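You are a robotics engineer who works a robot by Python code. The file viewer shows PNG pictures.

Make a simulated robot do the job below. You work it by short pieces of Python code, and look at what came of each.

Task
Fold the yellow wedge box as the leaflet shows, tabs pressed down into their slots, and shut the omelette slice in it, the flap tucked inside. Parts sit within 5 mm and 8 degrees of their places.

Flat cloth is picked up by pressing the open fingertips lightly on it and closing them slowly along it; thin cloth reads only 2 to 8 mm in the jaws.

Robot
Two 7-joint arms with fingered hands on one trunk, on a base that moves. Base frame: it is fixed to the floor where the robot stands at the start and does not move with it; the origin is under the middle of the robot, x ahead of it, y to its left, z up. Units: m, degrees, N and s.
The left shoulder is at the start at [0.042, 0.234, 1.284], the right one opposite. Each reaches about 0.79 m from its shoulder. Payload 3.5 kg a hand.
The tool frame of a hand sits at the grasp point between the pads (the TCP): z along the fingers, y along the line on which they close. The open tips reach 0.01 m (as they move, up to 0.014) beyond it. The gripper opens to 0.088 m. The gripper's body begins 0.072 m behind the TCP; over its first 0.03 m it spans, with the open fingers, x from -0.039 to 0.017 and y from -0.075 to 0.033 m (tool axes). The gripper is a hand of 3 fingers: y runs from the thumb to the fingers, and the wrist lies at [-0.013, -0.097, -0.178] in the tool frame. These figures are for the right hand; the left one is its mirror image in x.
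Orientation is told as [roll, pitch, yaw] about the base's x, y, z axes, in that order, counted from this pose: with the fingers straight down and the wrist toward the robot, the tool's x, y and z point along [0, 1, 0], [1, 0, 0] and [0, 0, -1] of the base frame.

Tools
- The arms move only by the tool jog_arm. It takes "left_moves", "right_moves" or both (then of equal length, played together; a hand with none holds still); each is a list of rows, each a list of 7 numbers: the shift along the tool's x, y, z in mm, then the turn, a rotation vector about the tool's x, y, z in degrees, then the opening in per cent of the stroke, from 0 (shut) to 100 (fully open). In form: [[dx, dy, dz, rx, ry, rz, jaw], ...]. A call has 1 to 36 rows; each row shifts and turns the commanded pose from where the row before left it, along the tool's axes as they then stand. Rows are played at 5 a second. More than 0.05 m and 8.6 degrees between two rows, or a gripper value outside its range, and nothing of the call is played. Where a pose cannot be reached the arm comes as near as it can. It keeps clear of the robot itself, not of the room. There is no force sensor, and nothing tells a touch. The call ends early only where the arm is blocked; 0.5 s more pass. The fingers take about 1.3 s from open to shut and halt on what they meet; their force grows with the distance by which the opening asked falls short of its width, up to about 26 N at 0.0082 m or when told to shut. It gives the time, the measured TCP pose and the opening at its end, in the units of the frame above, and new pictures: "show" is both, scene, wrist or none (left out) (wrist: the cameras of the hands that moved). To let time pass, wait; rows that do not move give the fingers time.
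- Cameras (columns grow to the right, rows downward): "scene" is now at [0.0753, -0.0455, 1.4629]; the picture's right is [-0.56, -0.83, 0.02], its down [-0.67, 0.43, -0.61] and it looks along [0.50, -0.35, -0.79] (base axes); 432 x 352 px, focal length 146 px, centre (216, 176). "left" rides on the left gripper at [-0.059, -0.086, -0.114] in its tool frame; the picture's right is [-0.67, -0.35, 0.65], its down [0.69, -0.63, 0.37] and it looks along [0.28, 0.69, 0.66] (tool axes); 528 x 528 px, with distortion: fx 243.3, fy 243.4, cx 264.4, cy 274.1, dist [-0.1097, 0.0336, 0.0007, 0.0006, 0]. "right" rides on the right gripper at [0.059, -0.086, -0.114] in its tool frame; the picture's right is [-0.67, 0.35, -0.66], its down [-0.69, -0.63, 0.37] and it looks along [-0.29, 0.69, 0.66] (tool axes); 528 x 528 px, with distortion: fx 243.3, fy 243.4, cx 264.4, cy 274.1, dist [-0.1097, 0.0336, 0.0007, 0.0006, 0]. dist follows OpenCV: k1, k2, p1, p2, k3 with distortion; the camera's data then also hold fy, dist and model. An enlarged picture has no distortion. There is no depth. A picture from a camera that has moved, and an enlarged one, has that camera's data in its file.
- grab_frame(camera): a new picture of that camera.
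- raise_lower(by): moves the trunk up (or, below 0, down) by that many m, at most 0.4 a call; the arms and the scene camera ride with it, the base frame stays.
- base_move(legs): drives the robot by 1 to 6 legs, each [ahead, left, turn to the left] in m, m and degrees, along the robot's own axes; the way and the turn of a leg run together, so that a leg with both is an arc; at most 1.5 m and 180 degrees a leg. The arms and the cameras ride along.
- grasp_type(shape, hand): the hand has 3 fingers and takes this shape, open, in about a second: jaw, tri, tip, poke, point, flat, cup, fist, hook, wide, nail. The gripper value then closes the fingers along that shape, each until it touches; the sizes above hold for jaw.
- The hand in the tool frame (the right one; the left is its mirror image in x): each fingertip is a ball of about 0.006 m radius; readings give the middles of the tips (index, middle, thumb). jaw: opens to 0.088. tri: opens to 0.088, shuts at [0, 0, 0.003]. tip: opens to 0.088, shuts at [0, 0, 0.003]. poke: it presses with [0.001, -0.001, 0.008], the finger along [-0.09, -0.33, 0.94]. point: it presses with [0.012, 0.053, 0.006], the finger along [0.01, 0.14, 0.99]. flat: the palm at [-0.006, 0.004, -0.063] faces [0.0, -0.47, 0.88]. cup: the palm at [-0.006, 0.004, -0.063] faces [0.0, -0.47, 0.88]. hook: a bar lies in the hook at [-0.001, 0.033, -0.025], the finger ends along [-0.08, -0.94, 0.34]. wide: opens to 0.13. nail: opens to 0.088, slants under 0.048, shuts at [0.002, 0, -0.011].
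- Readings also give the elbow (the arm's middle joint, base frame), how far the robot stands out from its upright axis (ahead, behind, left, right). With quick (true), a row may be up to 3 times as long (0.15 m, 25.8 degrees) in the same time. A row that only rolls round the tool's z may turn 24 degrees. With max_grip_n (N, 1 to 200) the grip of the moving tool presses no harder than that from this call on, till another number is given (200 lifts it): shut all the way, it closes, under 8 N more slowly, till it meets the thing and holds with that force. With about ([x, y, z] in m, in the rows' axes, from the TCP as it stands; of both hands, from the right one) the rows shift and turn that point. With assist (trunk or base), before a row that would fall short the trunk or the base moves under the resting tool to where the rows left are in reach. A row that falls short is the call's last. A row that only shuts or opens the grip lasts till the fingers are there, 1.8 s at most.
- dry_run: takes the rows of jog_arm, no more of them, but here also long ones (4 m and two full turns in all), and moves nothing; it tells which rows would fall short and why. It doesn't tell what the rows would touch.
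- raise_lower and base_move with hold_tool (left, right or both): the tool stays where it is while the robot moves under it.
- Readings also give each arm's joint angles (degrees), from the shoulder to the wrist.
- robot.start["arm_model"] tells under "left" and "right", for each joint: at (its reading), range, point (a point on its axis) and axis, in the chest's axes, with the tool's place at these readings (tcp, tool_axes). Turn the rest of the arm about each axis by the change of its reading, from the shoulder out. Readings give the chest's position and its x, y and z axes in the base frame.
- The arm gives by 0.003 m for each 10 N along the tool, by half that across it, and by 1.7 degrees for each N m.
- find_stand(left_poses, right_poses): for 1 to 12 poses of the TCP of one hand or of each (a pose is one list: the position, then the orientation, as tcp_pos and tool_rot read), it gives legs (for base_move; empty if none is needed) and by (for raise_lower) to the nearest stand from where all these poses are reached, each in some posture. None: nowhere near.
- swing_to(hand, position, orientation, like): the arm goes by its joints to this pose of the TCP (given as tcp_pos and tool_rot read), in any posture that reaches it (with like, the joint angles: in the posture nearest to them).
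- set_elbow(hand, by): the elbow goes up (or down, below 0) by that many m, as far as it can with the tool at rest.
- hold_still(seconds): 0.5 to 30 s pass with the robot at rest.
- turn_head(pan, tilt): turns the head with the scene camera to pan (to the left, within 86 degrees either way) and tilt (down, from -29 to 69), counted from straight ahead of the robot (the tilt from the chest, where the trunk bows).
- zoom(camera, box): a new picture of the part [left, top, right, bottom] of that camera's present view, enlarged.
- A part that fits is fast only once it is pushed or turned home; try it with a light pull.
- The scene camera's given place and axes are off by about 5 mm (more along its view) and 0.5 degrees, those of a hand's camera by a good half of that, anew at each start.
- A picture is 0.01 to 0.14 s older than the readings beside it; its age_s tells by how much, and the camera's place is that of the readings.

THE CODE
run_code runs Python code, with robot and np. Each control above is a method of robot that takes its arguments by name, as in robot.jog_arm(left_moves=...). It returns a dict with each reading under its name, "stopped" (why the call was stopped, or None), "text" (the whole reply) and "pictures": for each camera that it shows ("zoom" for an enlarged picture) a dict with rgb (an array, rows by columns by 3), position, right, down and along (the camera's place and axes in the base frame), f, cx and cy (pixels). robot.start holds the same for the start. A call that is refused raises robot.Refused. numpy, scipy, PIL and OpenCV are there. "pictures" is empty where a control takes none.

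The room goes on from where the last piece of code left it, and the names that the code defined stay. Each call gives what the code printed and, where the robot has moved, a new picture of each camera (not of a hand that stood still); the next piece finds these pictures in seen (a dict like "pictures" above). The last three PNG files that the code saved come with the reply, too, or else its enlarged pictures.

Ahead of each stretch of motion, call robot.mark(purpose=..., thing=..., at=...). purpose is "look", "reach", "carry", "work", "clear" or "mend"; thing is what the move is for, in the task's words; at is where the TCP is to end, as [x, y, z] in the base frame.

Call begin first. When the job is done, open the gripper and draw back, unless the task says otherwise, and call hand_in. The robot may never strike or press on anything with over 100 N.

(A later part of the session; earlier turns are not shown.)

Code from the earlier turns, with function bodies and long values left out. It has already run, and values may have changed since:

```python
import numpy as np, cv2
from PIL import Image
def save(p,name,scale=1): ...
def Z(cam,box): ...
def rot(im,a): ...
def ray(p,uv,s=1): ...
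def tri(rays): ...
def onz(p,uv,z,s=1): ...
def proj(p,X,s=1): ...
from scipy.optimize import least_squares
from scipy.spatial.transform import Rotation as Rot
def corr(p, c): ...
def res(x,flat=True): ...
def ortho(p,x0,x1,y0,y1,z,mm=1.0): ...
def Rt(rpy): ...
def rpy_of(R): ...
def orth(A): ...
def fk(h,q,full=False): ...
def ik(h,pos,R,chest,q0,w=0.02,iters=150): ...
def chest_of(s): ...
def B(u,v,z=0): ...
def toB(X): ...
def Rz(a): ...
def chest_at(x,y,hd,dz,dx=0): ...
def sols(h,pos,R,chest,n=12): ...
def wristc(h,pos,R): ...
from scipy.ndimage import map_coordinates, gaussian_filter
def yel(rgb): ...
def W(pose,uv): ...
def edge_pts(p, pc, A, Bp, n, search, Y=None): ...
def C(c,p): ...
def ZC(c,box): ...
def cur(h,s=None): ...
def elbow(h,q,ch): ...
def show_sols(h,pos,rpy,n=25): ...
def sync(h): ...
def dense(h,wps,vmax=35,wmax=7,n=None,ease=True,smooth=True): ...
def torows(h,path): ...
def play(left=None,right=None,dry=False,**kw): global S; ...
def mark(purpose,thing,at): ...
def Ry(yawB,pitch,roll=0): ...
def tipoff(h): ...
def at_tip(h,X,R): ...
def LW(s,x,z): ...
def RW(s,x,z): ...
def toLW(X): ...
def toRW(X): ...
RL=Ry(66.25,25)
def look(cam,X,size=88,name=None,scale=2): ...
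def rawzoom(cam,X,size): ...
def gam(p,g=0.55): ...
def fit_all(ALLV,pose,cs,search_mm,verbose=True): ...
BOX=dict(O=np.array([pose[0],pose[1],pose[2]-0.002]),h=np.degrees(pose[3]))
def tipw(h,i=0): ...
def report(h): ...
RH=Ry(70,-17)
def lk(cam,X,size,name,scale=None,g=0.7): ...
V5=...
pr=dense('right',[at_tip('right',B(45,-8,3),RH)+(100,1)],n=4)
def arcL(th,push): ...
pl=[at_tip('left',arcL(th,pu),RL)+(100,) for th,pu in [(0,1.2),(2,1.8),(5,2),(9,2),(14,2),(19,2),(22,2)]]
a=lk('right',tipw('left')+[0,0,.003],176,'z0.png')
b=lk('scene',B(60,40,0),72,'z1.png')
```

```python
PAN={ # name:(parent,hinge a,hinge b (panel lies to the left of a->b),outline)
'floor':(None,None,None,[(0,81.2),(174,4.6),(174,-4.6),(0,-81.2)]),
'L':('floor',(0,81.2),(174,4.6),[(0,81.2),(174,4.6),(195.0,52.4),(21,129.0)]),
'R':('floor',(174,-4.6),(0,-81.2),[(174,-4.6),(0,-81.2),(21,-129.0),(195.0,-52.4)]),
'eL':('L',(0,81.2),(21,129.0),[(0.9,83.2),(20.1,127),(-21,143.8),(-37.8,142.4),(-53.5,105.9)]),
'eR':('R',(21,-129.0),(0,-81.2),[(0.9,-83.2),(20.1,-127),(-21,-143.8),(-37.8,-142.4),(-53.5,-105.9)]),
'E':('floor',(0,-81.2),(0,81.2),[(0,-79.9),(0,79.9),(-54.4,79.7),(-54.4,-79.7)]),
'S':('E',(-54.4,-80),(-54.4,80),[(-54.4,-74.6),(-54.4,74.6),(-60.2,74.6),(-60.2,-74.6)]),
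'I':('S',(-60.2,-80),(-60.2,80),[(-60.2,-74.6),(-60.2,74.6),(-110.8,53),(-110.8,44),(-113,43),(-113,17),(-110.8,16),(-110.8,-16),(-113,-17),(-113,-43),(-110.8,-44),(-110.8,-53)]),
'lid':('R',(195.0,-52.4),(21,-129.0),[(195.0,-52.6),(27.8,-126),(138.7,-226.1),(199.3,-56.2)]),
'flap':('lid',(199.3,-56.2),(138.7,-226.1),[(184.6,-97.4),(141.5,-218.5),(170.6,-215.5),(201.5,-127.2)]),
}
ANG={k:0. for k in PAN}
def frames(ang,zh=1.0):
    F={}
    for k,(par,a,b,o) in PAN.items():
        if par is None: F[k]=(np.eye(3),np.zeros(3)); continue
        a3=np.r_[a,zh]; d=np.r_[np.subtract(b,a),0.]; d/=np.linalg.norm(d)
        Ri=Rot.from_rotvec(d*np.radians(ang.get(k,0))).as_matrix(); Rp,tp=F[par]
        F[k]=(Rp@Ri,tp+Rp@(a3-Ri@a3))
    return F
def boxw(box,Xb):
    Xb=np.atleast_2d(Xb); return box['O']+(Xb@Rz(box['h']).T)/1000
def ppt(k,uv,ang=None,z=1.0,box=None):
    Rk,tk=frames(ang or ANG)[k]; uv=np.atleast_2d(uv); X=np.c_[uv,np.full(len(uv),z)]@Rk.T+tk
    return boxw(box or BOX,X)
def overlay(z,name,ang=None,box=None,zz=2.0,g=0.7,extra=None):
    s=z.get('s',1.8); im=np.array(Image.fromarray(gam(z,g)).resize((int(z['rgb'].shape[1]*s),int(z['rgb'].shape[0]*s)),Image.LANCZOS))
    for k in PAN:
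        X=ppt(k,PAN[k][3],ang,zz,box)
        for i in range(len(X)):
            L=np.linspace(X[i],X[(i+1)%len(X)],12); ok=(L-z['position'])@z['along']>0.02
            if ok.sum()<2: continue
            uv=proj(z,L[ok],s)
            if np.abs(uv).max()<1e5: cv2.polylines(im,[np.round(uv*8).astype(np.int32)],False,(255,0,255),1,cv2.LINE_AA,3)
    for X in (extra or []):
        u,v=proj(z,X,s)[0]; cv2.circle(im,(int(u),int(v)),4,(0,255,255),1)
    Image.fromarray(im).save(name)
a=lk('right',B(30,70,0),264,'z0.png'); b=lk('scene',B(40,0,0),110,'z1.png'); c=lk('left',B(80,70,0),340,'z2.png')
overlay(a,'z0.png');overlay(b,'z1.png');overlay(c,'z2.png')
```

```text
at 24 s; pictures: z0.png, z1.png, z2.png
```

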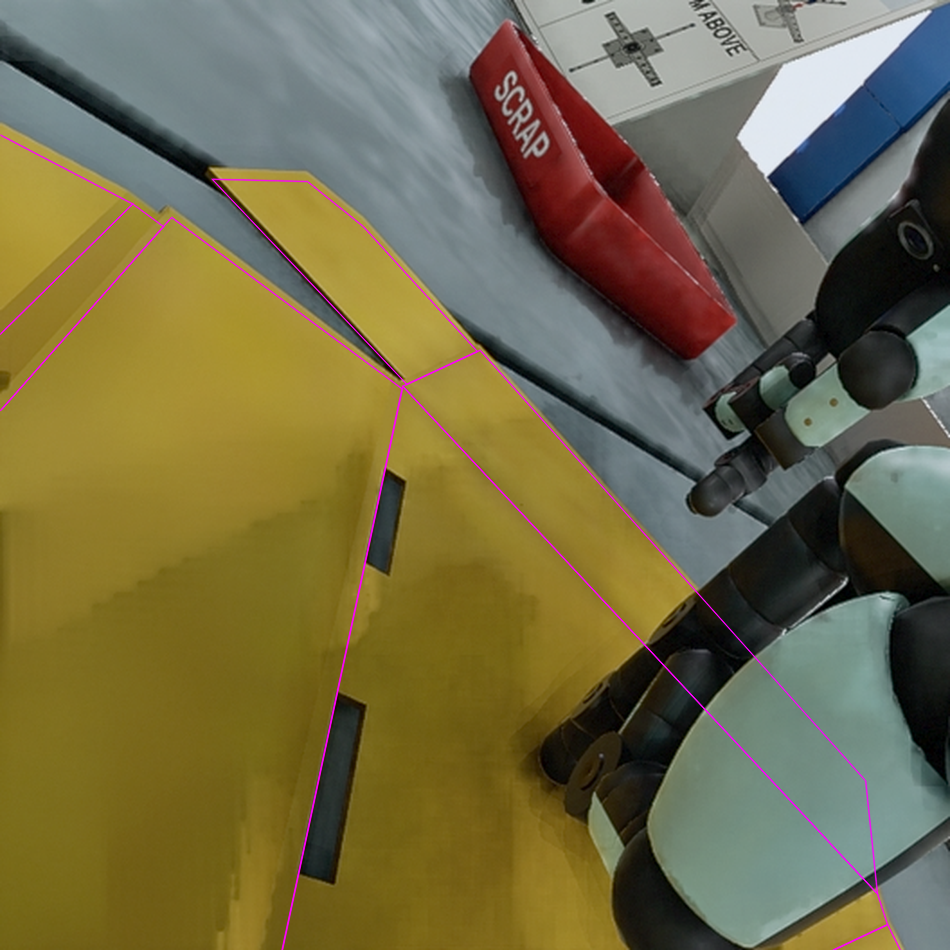

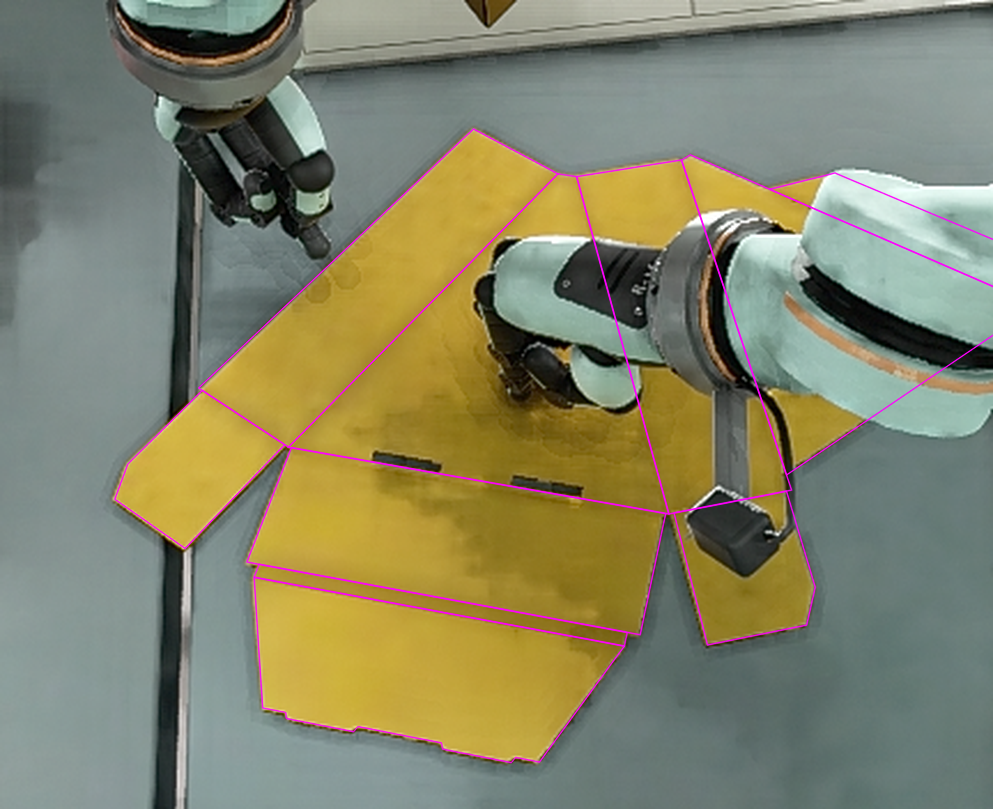

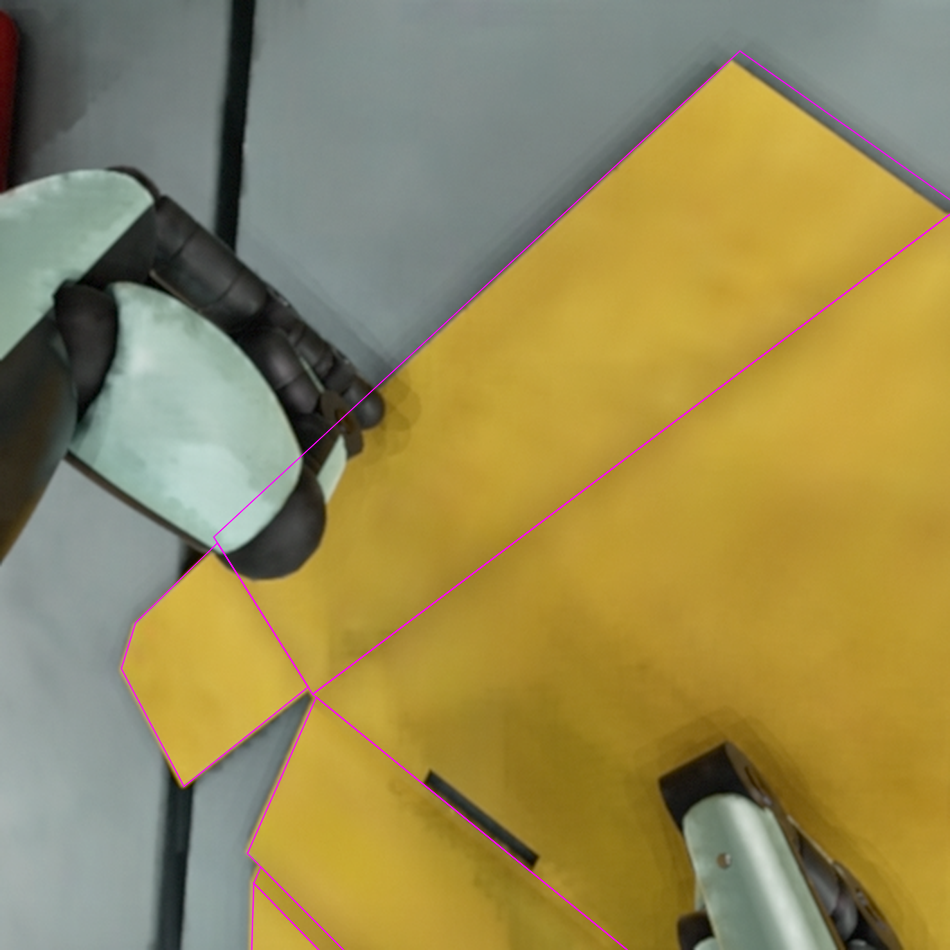

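```python
a=lk('right',tipw('left')+[0.005,0.008,.014],88,'z0.png',2,0.55); b=lk('scene',tipw('left')+[0.003,0.008,.014],30,'z1.png',2.5,0.55)
c=lk('scene',tipw('right')+[0,0,.02],30,'z2.png',2.5,0.55)
print(proj(a,tipw('left'),2),proj(b,tipw('left'),2.5),proj(c,tipw('right'),2.5))
p,R=cur('left')
for z in (a,b): print(R.T@(z['position']-p))
p,R=cur('right'); print(R.T@(c['position']-p))
```

```text
[[417.3531 704.4496]] [[650.1747 523.2146]] [[563.1019 545.4368]]
[ 0.042  -0.2371  0.0366]
[ 0.2311 -0.4852 -0.2636]
[ 0.2515 -0.0534 -0.5013]
at 24 s; pictures: z0.png, z1.png, z2.png
```

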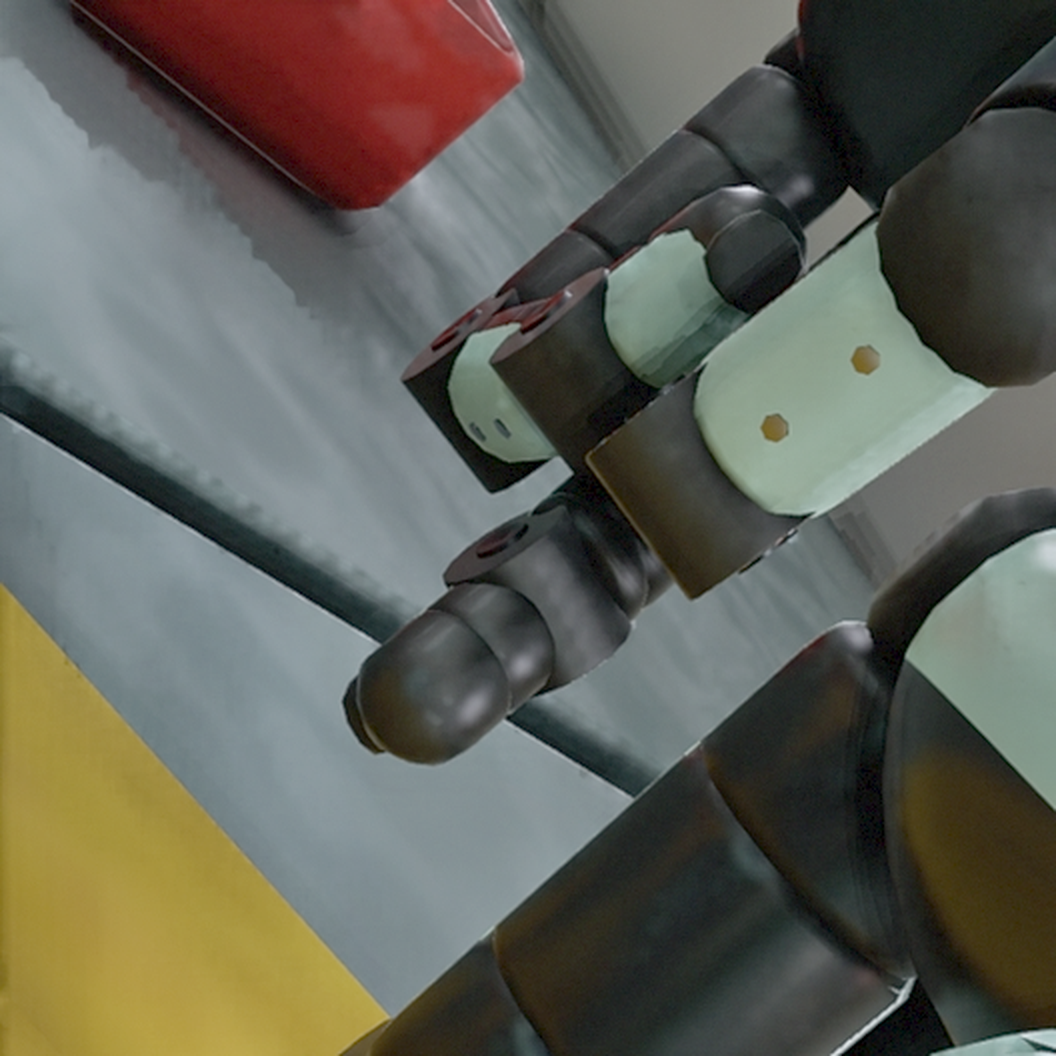

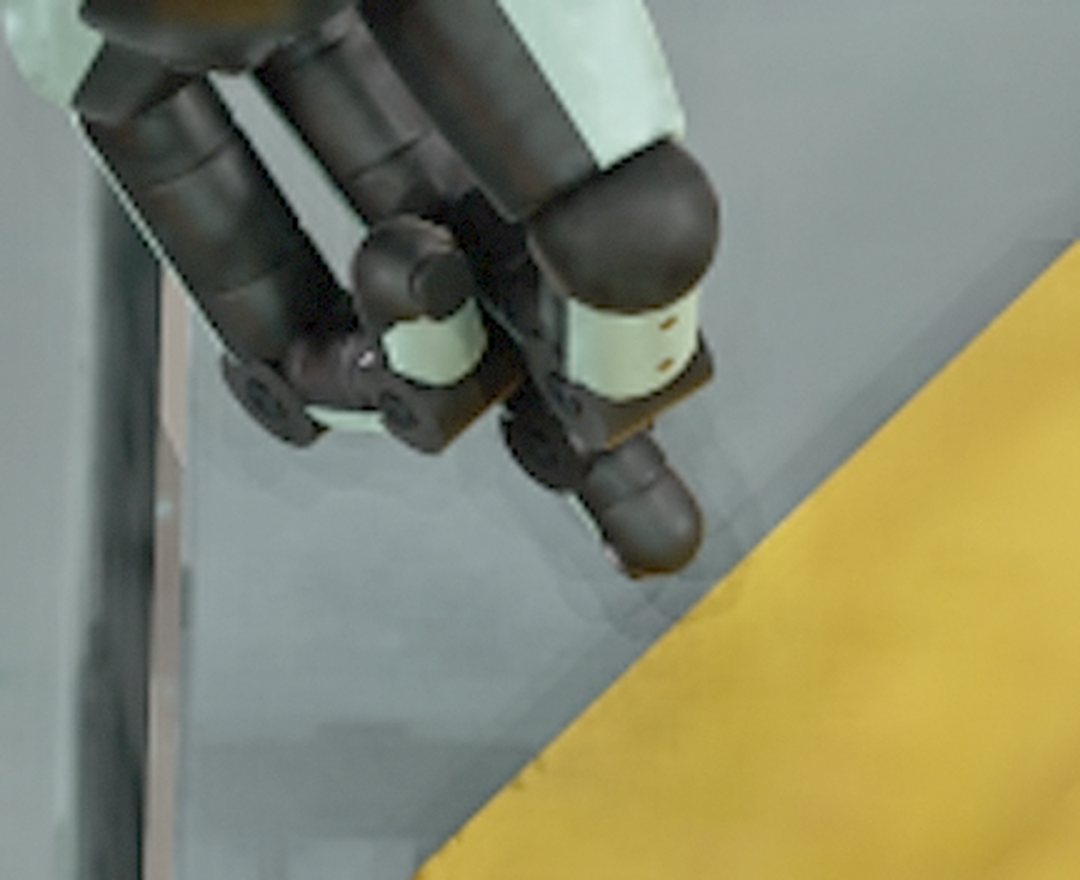

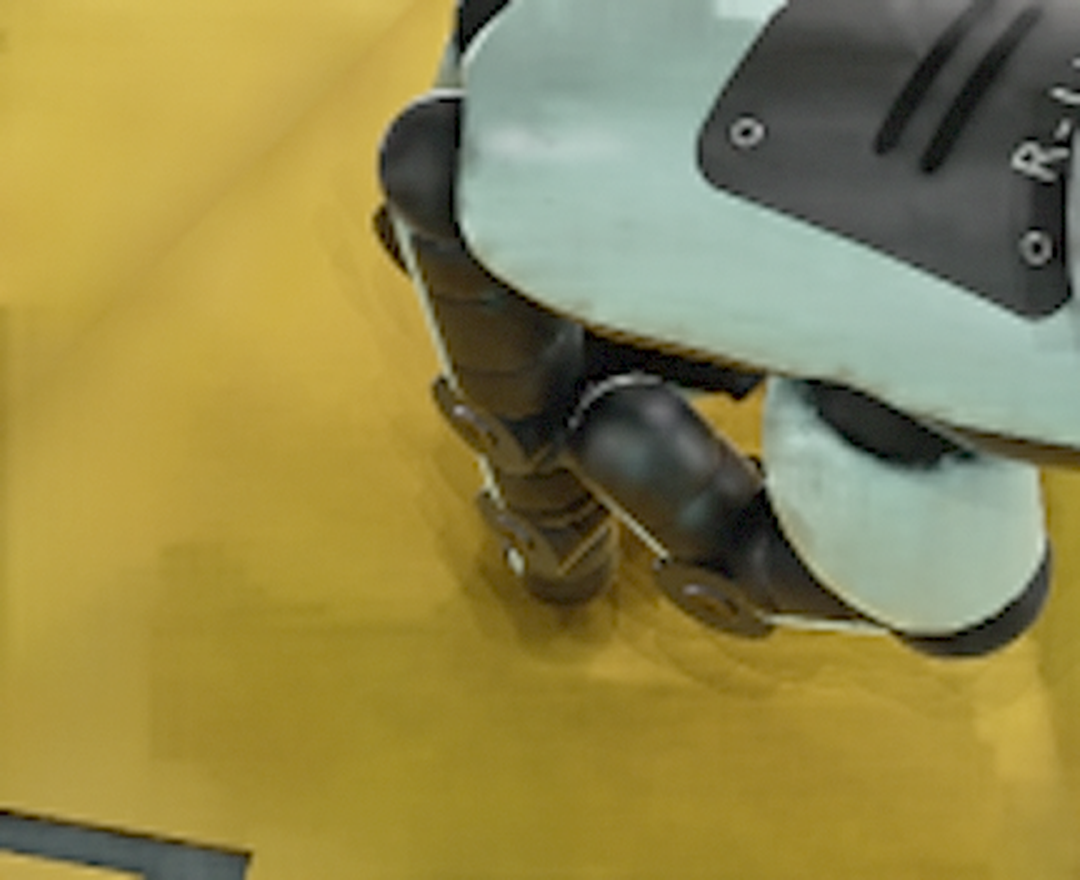

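```python
hp={'ball':((430,692),(655,528)),'nail':((358,722),(630,570)),'iDIP':((503,541),(543,447)),'mPIP':((458,330),(267,402)),'mDIP':((548,311),(402,413)),'mtip':((742,245),(412,272)),'mnail':((752,260),(441,283)),'tMCP':((1010,245),(625,225))}
p,R=cur('left'); HP={}
for k,(ua,ub) in hp.items():
    X,e=tri([ray(a,ua,2),ray(b,ub,2.5)]); HP[k]=R.T@(X-p)*1000
    d=HP[k]-HP['ball']
    print(k,HP[k].round(1),e,'rel',d.round(1),[ (pt,round(-d[2]*np.cos(np.radians(pt))-d[1]*np.sin(np.radians(pt)),1),round(-d[1]*np.cos(np.radians(pt))+d[2]*np.sin(np.radians(pt)),1)) for pt in (25,35,45)])
```

```text
ball [-1.6 -4.3  1.5] [np.float64(0.3), np.float64(0.3)] rel [0. 0. 0.] [(25, np.float64(-0.0), np.float64(0.0)), (35, np.float64(-0.0), np.float64(0.0)), (45, np.float64(-0.0), np.float64(0.0))]
nail [-0.2  2.7  7. ] [np.float64(0.8), np.float64(0.8)] rel [1.4 7.1 5.5] [(25, np.float64(-7.9), np.float64(-4.1)), (35, np.float64(-8.5), np.float64(-2.7)), (45, np.float64(-8.9), np.float64(-1.1))]
iDIP [  2.6   0.1 -12.2] [np.float64(0.1), np.float64(0.1)] rel [  4.2   4.5 -13.7] [(25, np.float64(10.5), np.float64(-9.8)), (35, np.float64(8.6), np.float64(-11.5)), (45, np.float64(6.5), np.float64(-12.8))]
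mPIP [ 16.2  23.1 -25.9] [np.float64(0.4), np.float64(0.4)] rel [ 17.8  27.5 -27.4] [(25, np.float64(13.2), np.float64(-36.5)), (35, np.float64(6.7), np.float64(-38.2)), (45, np.float64(-0.1), np.float64(-38.8))]
mDIP [ 14.7  -1.5 -26.7] [np.float64(0.3), np.float64(0.3)] rel [ 16.3   2.8 -28.2] [(25, np.float64(24.4), np.float64(-14.5)), (35, np.float64(21.5), np.float64(-18.5)), (45, np.float64(18.0), np.float64(-22.0))]
mtip [  8.4  -8.  -40.7] [np.float64(0.1), np.float64(0.1)] rel [ 10.1  -3.7 -42.2] [(25, np.float64(39.8), np.float64(-14.5)), (35, np.float64(36.6), np.float64(-21.2)), (45, np.float64(32.4), np.float64(-27.2))]
mnail [  7.7 -11.4 -39.3] [np.float64(0.2), np.float64(0.2)] rel [  9.3  -7.  -40.8] [(25, np.float64(40.0), np.float64(-10.9)), (35, np.float64(37.5), np.float64(-17.7)), (45, np.float64(33.8), np.float64(-23.9))]
tMCP [  0.6 -39.7 -44.7] [np.float64(0.3), np.float64(0.3)] rel [  2.2 -35.4 -46.2] [(25, np.float64(56.8), np.float64(12.5)), (35, np.float64(58.1), np.float64(2.5)), (45, np.float64(57.7), np.float64(-7.6))]
at 24 s; pictures: none, as the robot has not moved
```

```python
RL=Ry(66.25,36)
pl=dense('left',[at_tip('left',LW(78,58,16),RL)+(100,8),at_tip('left',LW(78,55,5.5),RL)+(100,4)],ease=False)
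pl+=[at_tip('left',LW(78,x,5.5),RL)+(100,) for x in (52.5,50,47.5,45.5)]
mark('mend','left wall of the wedge box',pl[-1][0])
play(left=pl); report('right'); print(toLW(tipw('left')))
a=lk('right',tipw('left')+[0,0,.003],88,'z0.png'); b=lk('left',tipw('left'),88,'z1.png'); overlay(a,'z0.png'); overlay(b,'z1.png')
```

```text
t=26.2 left: tcpB [89.  98.9  9.9] err [0.2 2.9 3.1] roterr [-0.1 -0.2  0. ] tipB [90.3 96.   6.5] tips [[-2.2, 2.2, 3.7], [7.5, -2.8, -39.5], [-5.3, -1.7, -34.9]] open 0.0
    q [96.5, 50.1, -92.6, 83.2, 119.3, -83.7, 131.4] elbow [0.4605, 0.1706, 1.1065]
t=26.2 right: tcpB [ 47.4 -10.1   9.7] err [1.7 0.2 3.4] roterr [ 0.2 -0.1 -0.1] tipB [46.4 -7.6  7.8] tips [[1.8, 1.4, 2.1], [-6.8, -2.8, -39.5], [5.5, -1.8, -34.1]] open 0.0
    q [85.0, 46.5, -88.1, 109.2, -158.5, 32.8, -130.9] elbow [0.2111, -0.4992, 1.0455]
[76.6802 49.9146  6.5293]
at 26 s; pictures: scene, left, z0.png, z1.png
```

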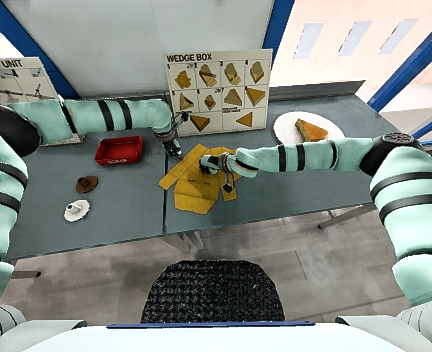

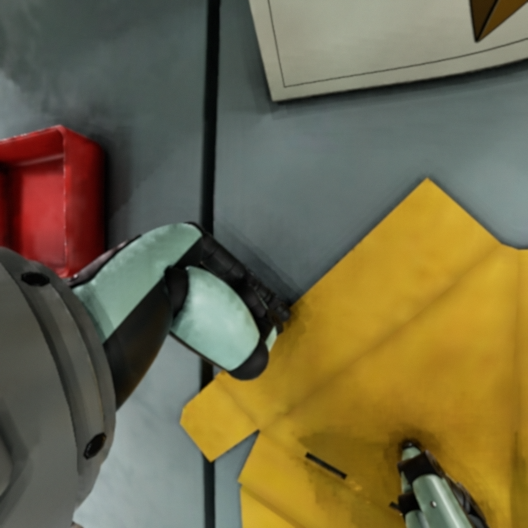

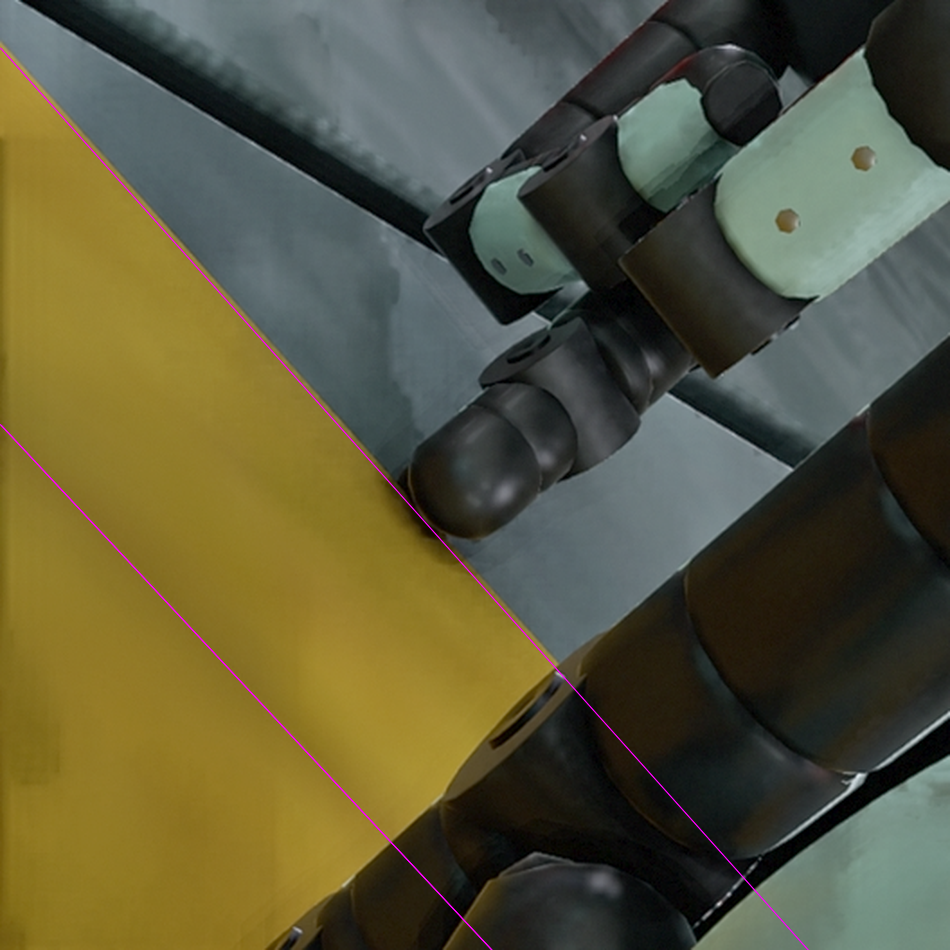

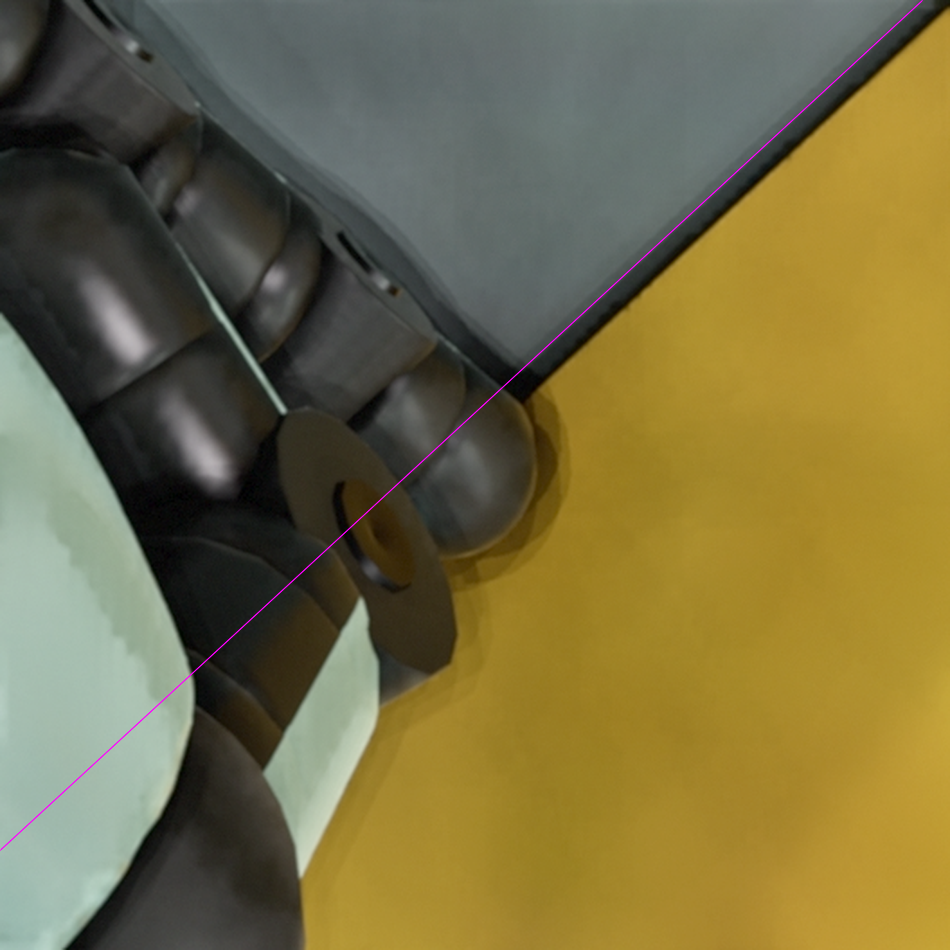

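```python
def arcL(th,push,z0=5.5): 
    t=np.radians(th); return LW(78,52.3*np.cos(t)-push,52.3*np.sin(t)+z0)
pl=[at_tip('left',arcL(th,6.8),RL)+(100,) for th in (1.5,3,5,7.5,10,12)]
mark('work','left wall of the wedge box',pl[-1][0])
play(left=pl); print(toLW(tipw('left')))
a=lk('right',tipw('left')+[0,0,.003],130,'z0.png'); b=lk('left',tipw('left'),130,'z1.png'); overlay(a,'z0.png'); overlay(b,'z1.png')
```

```text
t=27.8 left: tcpB [88.  98.6 17.9] err [-0.3  3.6  0.2] roterr [-0.  -0.1  0. ] tipB [88.5 96.7 14. ] tips [[-1.0, 3.0, 3.8], [7.5, -2.8, -39.5], [-5.3, -1.7, -34.9]] open 0.0
    q [97.5, 50.7, -92.6, 84.2, 120.2, -84.6, 132.2] elbow [0.4608, 0.1733, 1.1131]
[74.7434 49.7967 13.9742]
at 28 s; pictures: scene, left, z0.png, z1.png
```

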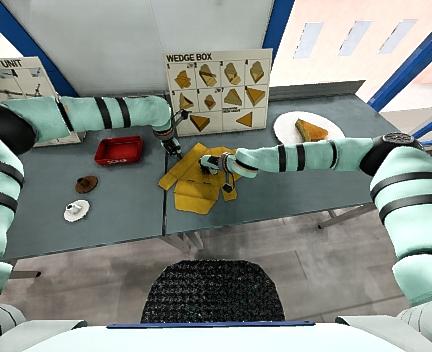

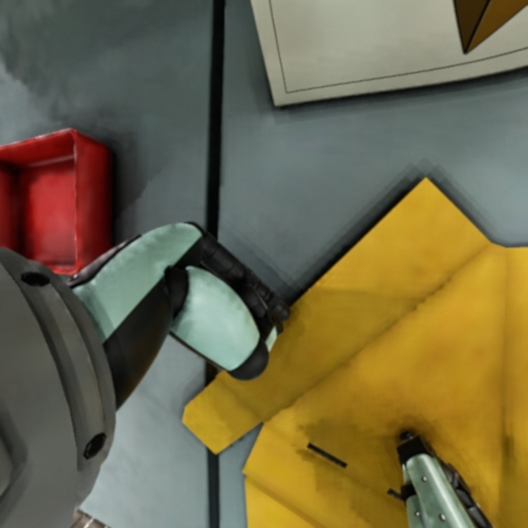

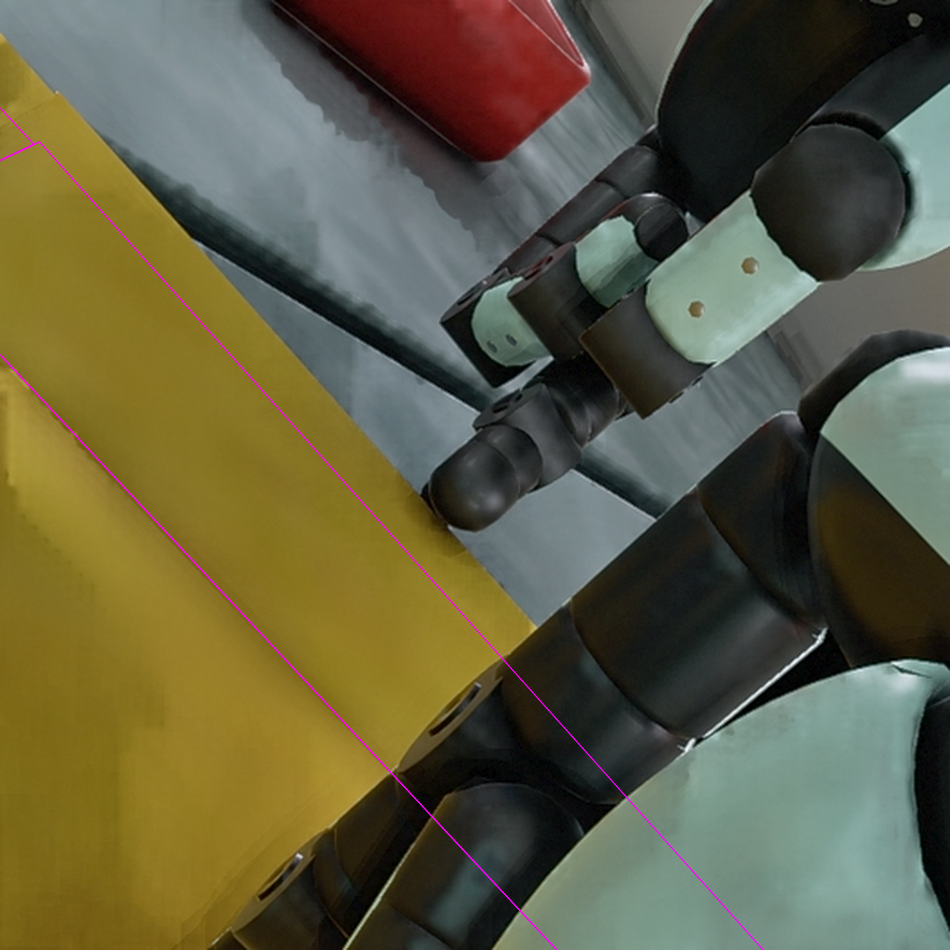

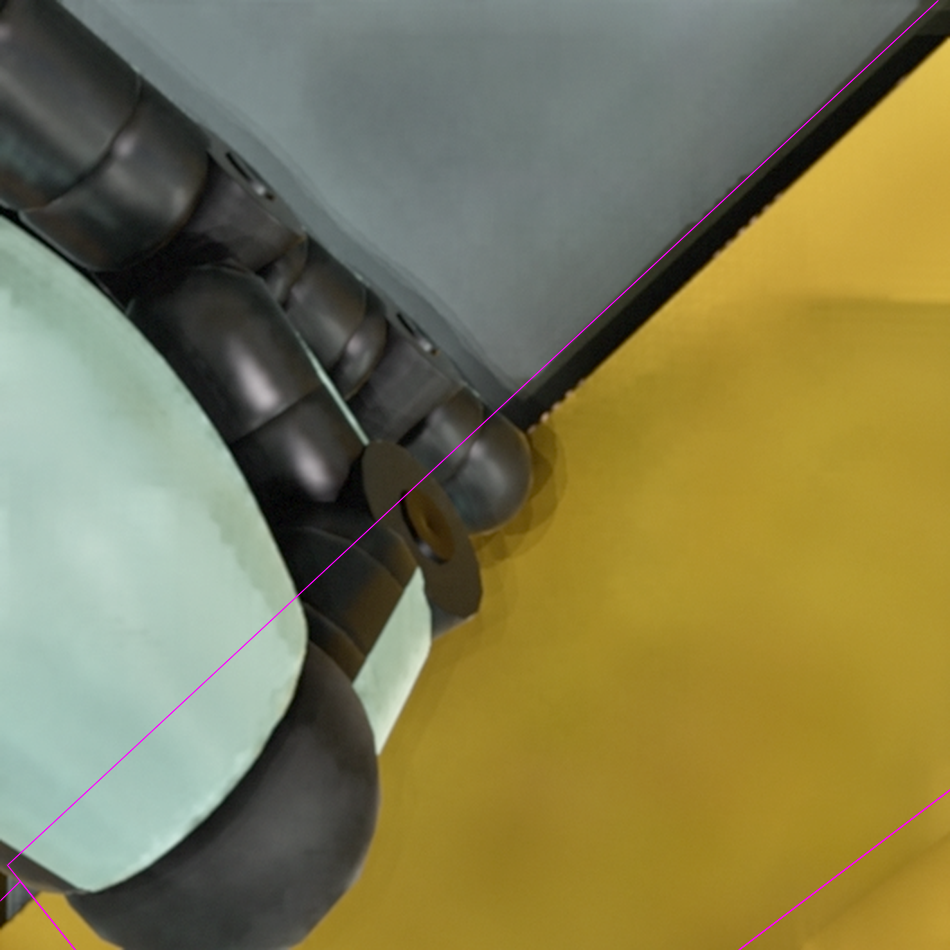

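```python
def crotch(th,c,x0=-1.5,z0=0.0,rho=52.3):
    t=np.radians(th); return x0+(rho-c)*np.cos(t)-1.5, z0+(rho-c)*np.sin(t)+8.5
print([np.round(crotch(t,c),1) for t,c in [(9,4.4),(14,4)]])
pl=[at_tip('left',LW(78,*crotch(th,c)),RL)+(100,) for th,c in [(13,4),(19,3.7),(26,3.5),(34,3.2),(42,3),(50,3),(56,3),(60,3)]]
mark('work','left wall of the wedge box',pl[-1][0])
play(left=pl); print(toLW(tipw('left')))
ANG['L']=60
a=lk('right',LW(50,20,30),264,'z0.png'); b=lk('scene',B(40,40,20),80,'z1.png'); overlay(a,'z0.png'); overlay(b,'z1.png')
```

```text
[array([44.3, 16. ]), array([43.9, 20.2])]
t=30.1 left: tcpB [77.6 74.2 53.5] err [-1.6 -0.1  1. ] roterr [-0.2  0.1 -0.1] tipB [77.9 69.7 53.4] tips [[-2.0, -1.2, 2.1], [7.5, -2.8, -39.5], [-5.0, -3.3, -35.7]] open 0.0
    q [102.0, 51.4, -92.6, 88.7, 123.9, -87.5, 137.2] elbow [0.4582, 0.1717, 1.1336]
[75.9515 20.8374 53.4362]
at 30 s; pictures: scene, left, z0.png, z1.png
```

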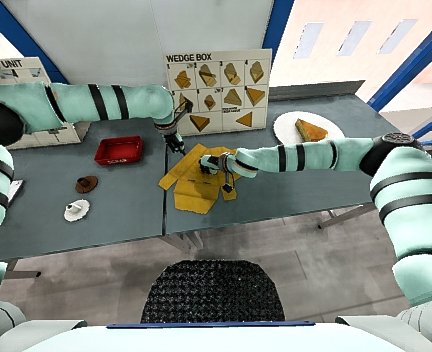

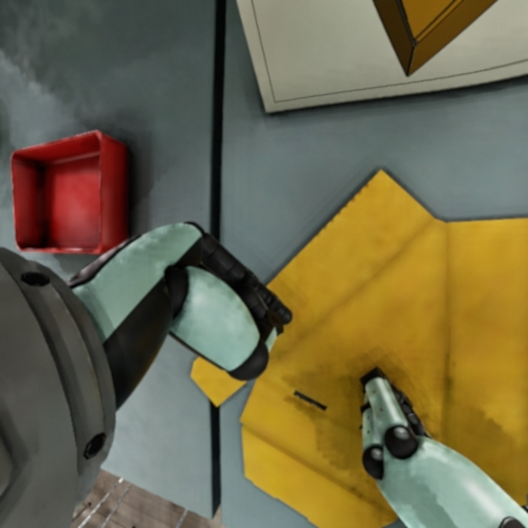

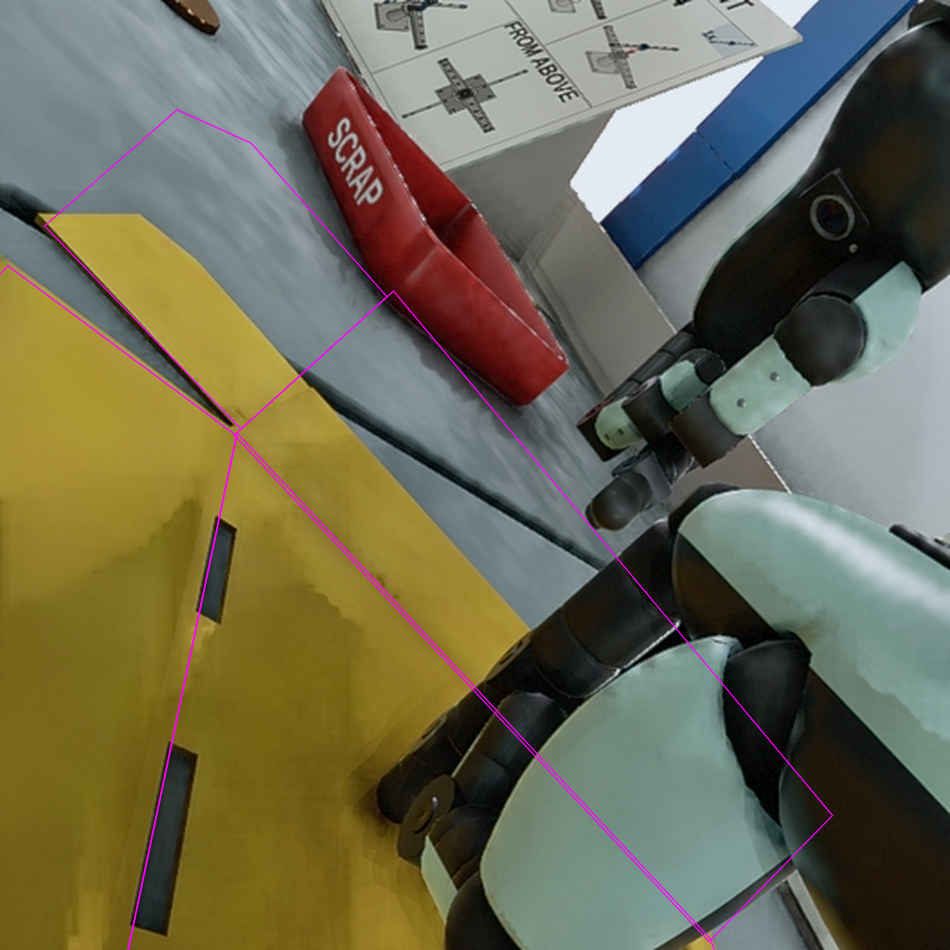

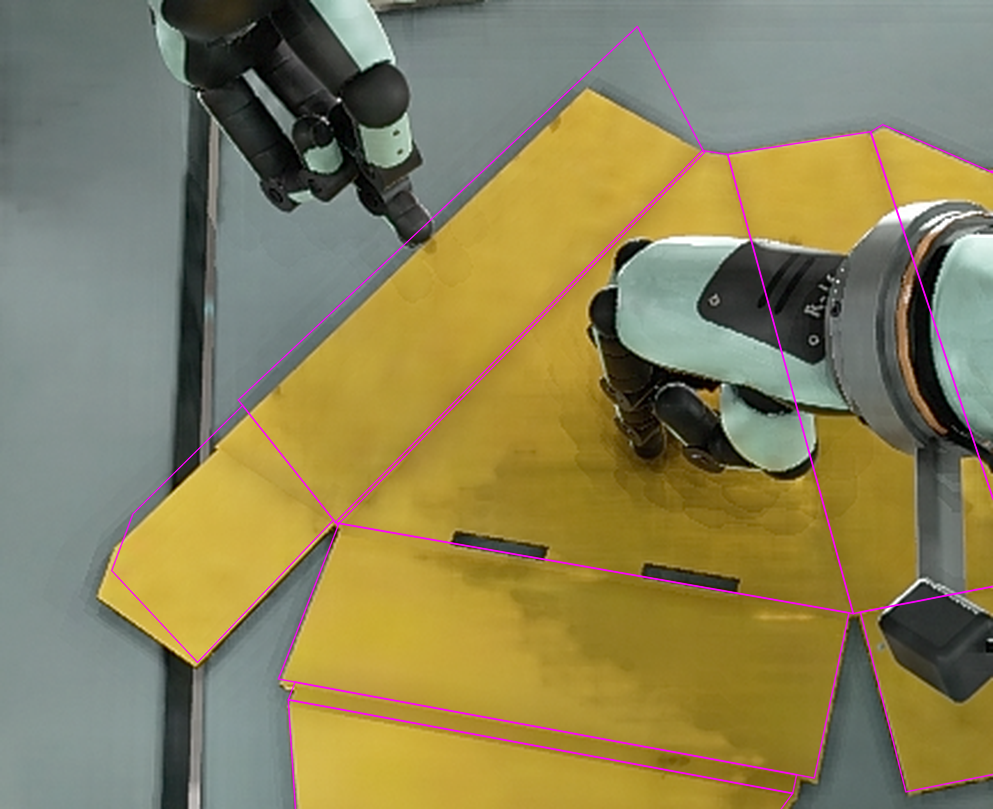

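```python
def fitbox(views,edges,free,ang=None,box=None,search=3,fitpose=True,camsd=(0.001,0.15),zz=2.0,it=2,verbose=True):
    """views: calibrated pictures; edges: list of (panel,i,j); free: list of angle names"""
    ang=dict(ang or ANG); box=dict(box or BOX); views=list(views); v0=list(views); G=np.zeros((len(views),6))
    for _ in range(it):
        obs=[]
        for vi,z in enumerate(views):
            Y=gaussian_filter(yel(z['rgb']),0.6)
            for ei,(k,i,j) in enumerate(edges):
                A,Bp=ppt(k,[PAN[k][3][i],PAN[k][3][j]],ang,zz,box); dist=((A+Bp)/2-z['position'])@z['along']
                if dist<0.03: continue
                q=edge_pts(z,z,A,Bp,int(np.clip(np.linalg.norm(A-Bp)*1000/6,4,14)),max(3,search/1000*z['f']/dist),Y)
                if len(q)>=2: obs.append((vi,ei,q))
        def unpack(x):
            b=dict(O=box['O']+np.r_[x[:2],0]/1000,h=box['h']+x[2]); an=dict(ang)
            for k,d in zip(free,x[3:]): an[k]=ang[k]+d
            return b,an,x[3+len(free):].reshape(-1,6)
        def res(x):
            b,an,G=unpack(x); F=frames(an); r=[]
            cams=[corr(z,np.r_[g[:3]/1000,np.radians(g[3:])]) for z,g in zip(v0,G)]
            for vi,ei,q in obs:
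                k,i,j=edges[ei]; X=boxw(b,np.c_[np.array([PAN[k][3][i],PAN[k][3][j]]),[zz,zz]]@F[k][0].T+F[k][1])
                ua,ub=proj(cams[vi],X); d=(ub-ua)/np.linalg.norm(ub-ua)
                dist=(X.mean(0)-cams[vi]['position'])@cams[vi]['along']
                r.append((q-ua)@np.array([-d[1],d[0]])*dist/cams[vi]['f']/0.0005)
            r+=[(G[:,:3]/1000/camsd[0]).ravel(),(G[:,3:]/camsd[1]).ravel(),x[:3]/(30 if fitpose else 0.01),x[3:3+len(free)]/60]
            return np.concatenate(r)
        s=least_squares(res,np.r_[np.zeros(3+len(free)),G.ravel()],loss='soft_l1',max_nfev=20)
        box,ang,G=unpack(s.x); views=[corr(z,np.r_[g[:3]/1000,np.radians(g[3:])]) for z,g in zip(v0,G)]; search=max(1.5,search*0.6)
    if verbose:
        sd=np.sqrt(np.diag(np.linalg.pinv(s.jac.T@s.jac)))
        print('box shift',toB(box['O']).round(1),'turn',round(box['h']-BOX['h'],2),{k:(round(ang[k],1),round(e,1)) for k,e in zip(free,sd[3:])},'rms mm',round(float(np.sqrt(np.mean(s.fun**2)))*.5,2),'edges',sorted({(v,edges[e][0]+str(edges[e][1])) for v,e,q in obs}))
    return box,ang,views
EL=[('L',1,2),('L',2,3),('eL',1,2),('eL',2,3),('eL',3,4),('eL',4,0)]
ER=[('R',3,0),('eR',1,2),('eR',2,3),('eR',3,4),('eR',4,0),('lid',1,2),('lid',3,0),('flap',1,2),('flap',2,3),('flap',3,0)]
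EE=[('E',1,2),('E',3,0),('I',1,2),('I',11,0),('I',4,5),('I',8,9),('I',6,7)]
ANG['L']=0
vs=[ZC('right',[0,80,300,380]),ZC('scene',[155,135,265,225]),ZC('left',[170,150,528,508])]
bx,an,vv=fitbox(vs,EL+ER+EE,['L','eL'])
bx0,an0,_=fitbox([C(*V5[0]),C(*V5[5]),C(*V5[6])],EL+ER+EE,['L','eL'])
```

```text
box shift [-2.4  0.2  0. ] turn 0.09 {'L': (np.float64(1.6), np.float64(0.3)), 'eL': (np.float64(0.5), np.float64(0.2))} rms mm 0.31 edges [(0, 'E1'), (0, 'I1'), (0, 'L2'), (0, 'eL1'), (0, 'eL2'), (0, 'eL3'), (0, 'eL4'), (1, 'E1'), (1, 'E3'), (1, 'I1'), (1, 'I11'), (1, 'I4'), (1, 'I6'), (1, 'I8'), (1, 'L1'), (1, 'L2'), (1, 'R3'), (1, 'eL1'), (1, 'eL2'), (1, 'eL3'), (1, 'eL4'), (1, 'eR1'), (1, 'eR2'), (1, 'eR3'), (1, 'eR4'), (1, 'flap3'), (1, 'lid1'), (1, 'lid3'), (2, 'E1'), (2, 'I1'), (2, 'I4'), (2, 'I6'), (2, 'L1'), (2, 'L2'), (2, 'R3'), (2, 'eL2'), (2, 'eL3'), (2, 'eL4')]
box shift [-1.6  0.6  0. ] turn -0.26 {'L': (np.float64(-0.2), np.float64(0.3)), 'eL': (np.float64(0.0), np.float64(0.2))} rms mm 0.3 edges [(0, 'E1'), (0, 'I1'), (0, 'L2'), (0, 'eL1'), (0, 'eL2'), (0, 'eL3'), (0, 'eL4'), (1, 'E1'), (1, 'E3'), (1, 'I1'), (1, 'I11'), (1, 'I4'), (1, 'I6'), (1, 'I8'), (1, 'L1'), (1, 'L2'), (1, 'R3'), (1, 'eL1'), (1, 'eL2'), (1, 'eL3'), (1, 'eL4'), (1, 'eR1'), (1, 'eR2'), (1, 'eR3'), (1, 'eR4'), (1, 'flap3'), (1, 'lid1'), (1, 'lid3'), (2, 'E1'), (2, 'L1'), (2, 'L2'), (2, 'eL1'), (2, 'eL2'), (2, 'eL3'), (2, 'eL4')]
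at 30 s; pictures: 147_zoom.png, 148_zoom.png, 149_zoom.png
```

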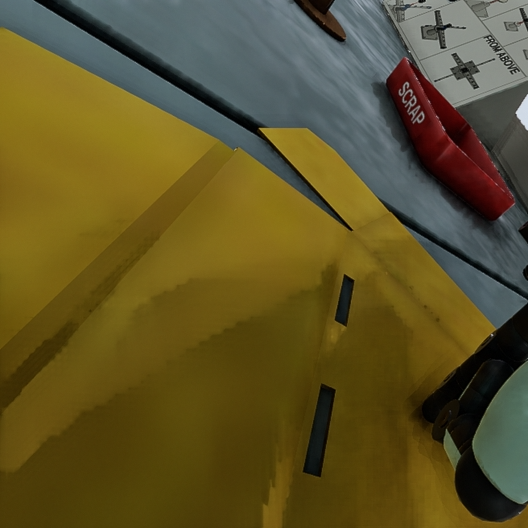

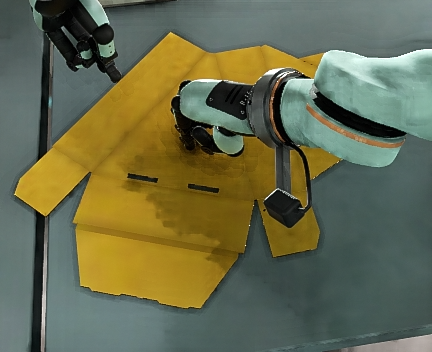

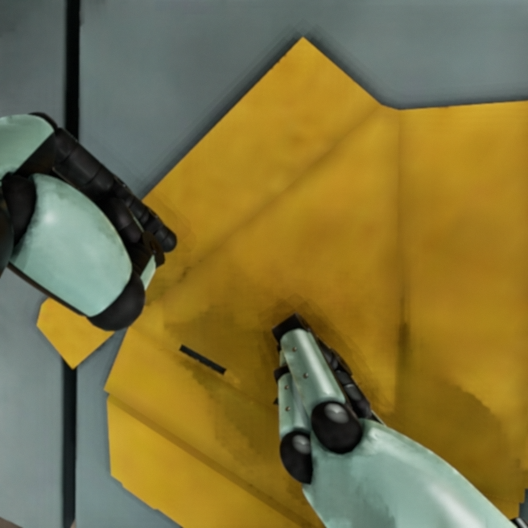

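```python
RL=Ry(66.25,-4); sL=92
pl=dense('left',[at_tip('left',LW(sL-4,56,36),Ry(66.25,8)),at_tip('left',LW(sL,61,14),RL)+(100,12),at_tip('left',LW(sL,59,3.8),RL)+(100,5)],wmax=8)
pl+=[at_tip('left',LW(sL,x,z),RL)+(100,) for x,z in [(56.5,3.8),(54,3.8),(52.3,4.2),(52,6),(51.8,9),(51.4,12),(51,15)]]
play(left=pl,dry=True)
mark('mend','left wall of the wedge box',pl[-1][0])
play(left=pl); print(toLW(tipw('left'))); report('right')
ANG['L']=10
a=lk('right',tipw('left')+[0,0,.003],130,'z0.png'); b=lk('left',tipw('left'),130,'z1.png'); overlay(a,'z0.png'); overlay(b,'z1.png')
```

```text
every row is in reach
left fingertips at the last pose, as now bent (base frame): [[0.571, -0.116, 0.818], [0.561, -0.111, 0.859], [0.569, -0.122, 0.855]]
t=34.0 left: tcpB [102.3  94.1  19.7] err [-0.8  0.3  1.2] roterr [-0.   0.2  0.1] tipB [104.   91.3  15.7] tips [[-2.6, -0.2, 3.6], [7.5, -2.8, -39.5], [-4.8, -2.7, -34.9]] open 0.0
    q [110.7, 34.4, -110.8, 90.5, 103.6, -101.3, 169.2] elbow [0.4493, 0.0753, 1.148]
[91.1201 51.144  15.6653]
t=34.0 right: tcpB [44.7 -9.6  9.4] err [-1.   0.7  3.1] roterr [ 0.2 -0.1 -0.2] tipB [ 39.4 -15.8   7.7] tips [[2.9, -7.7, -0.9], [-6.8, -2.8, -39.5], [5.5, -1.8, -34.1]] open 0.0
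    q [85.1, 46.3, -88.2, 109.1, -158.2, 32.8, -130.9] elbow [0.2121, -0.5001, 1.0458]
at 34 s; pictures: scene, left, z0.png, z1.png
```

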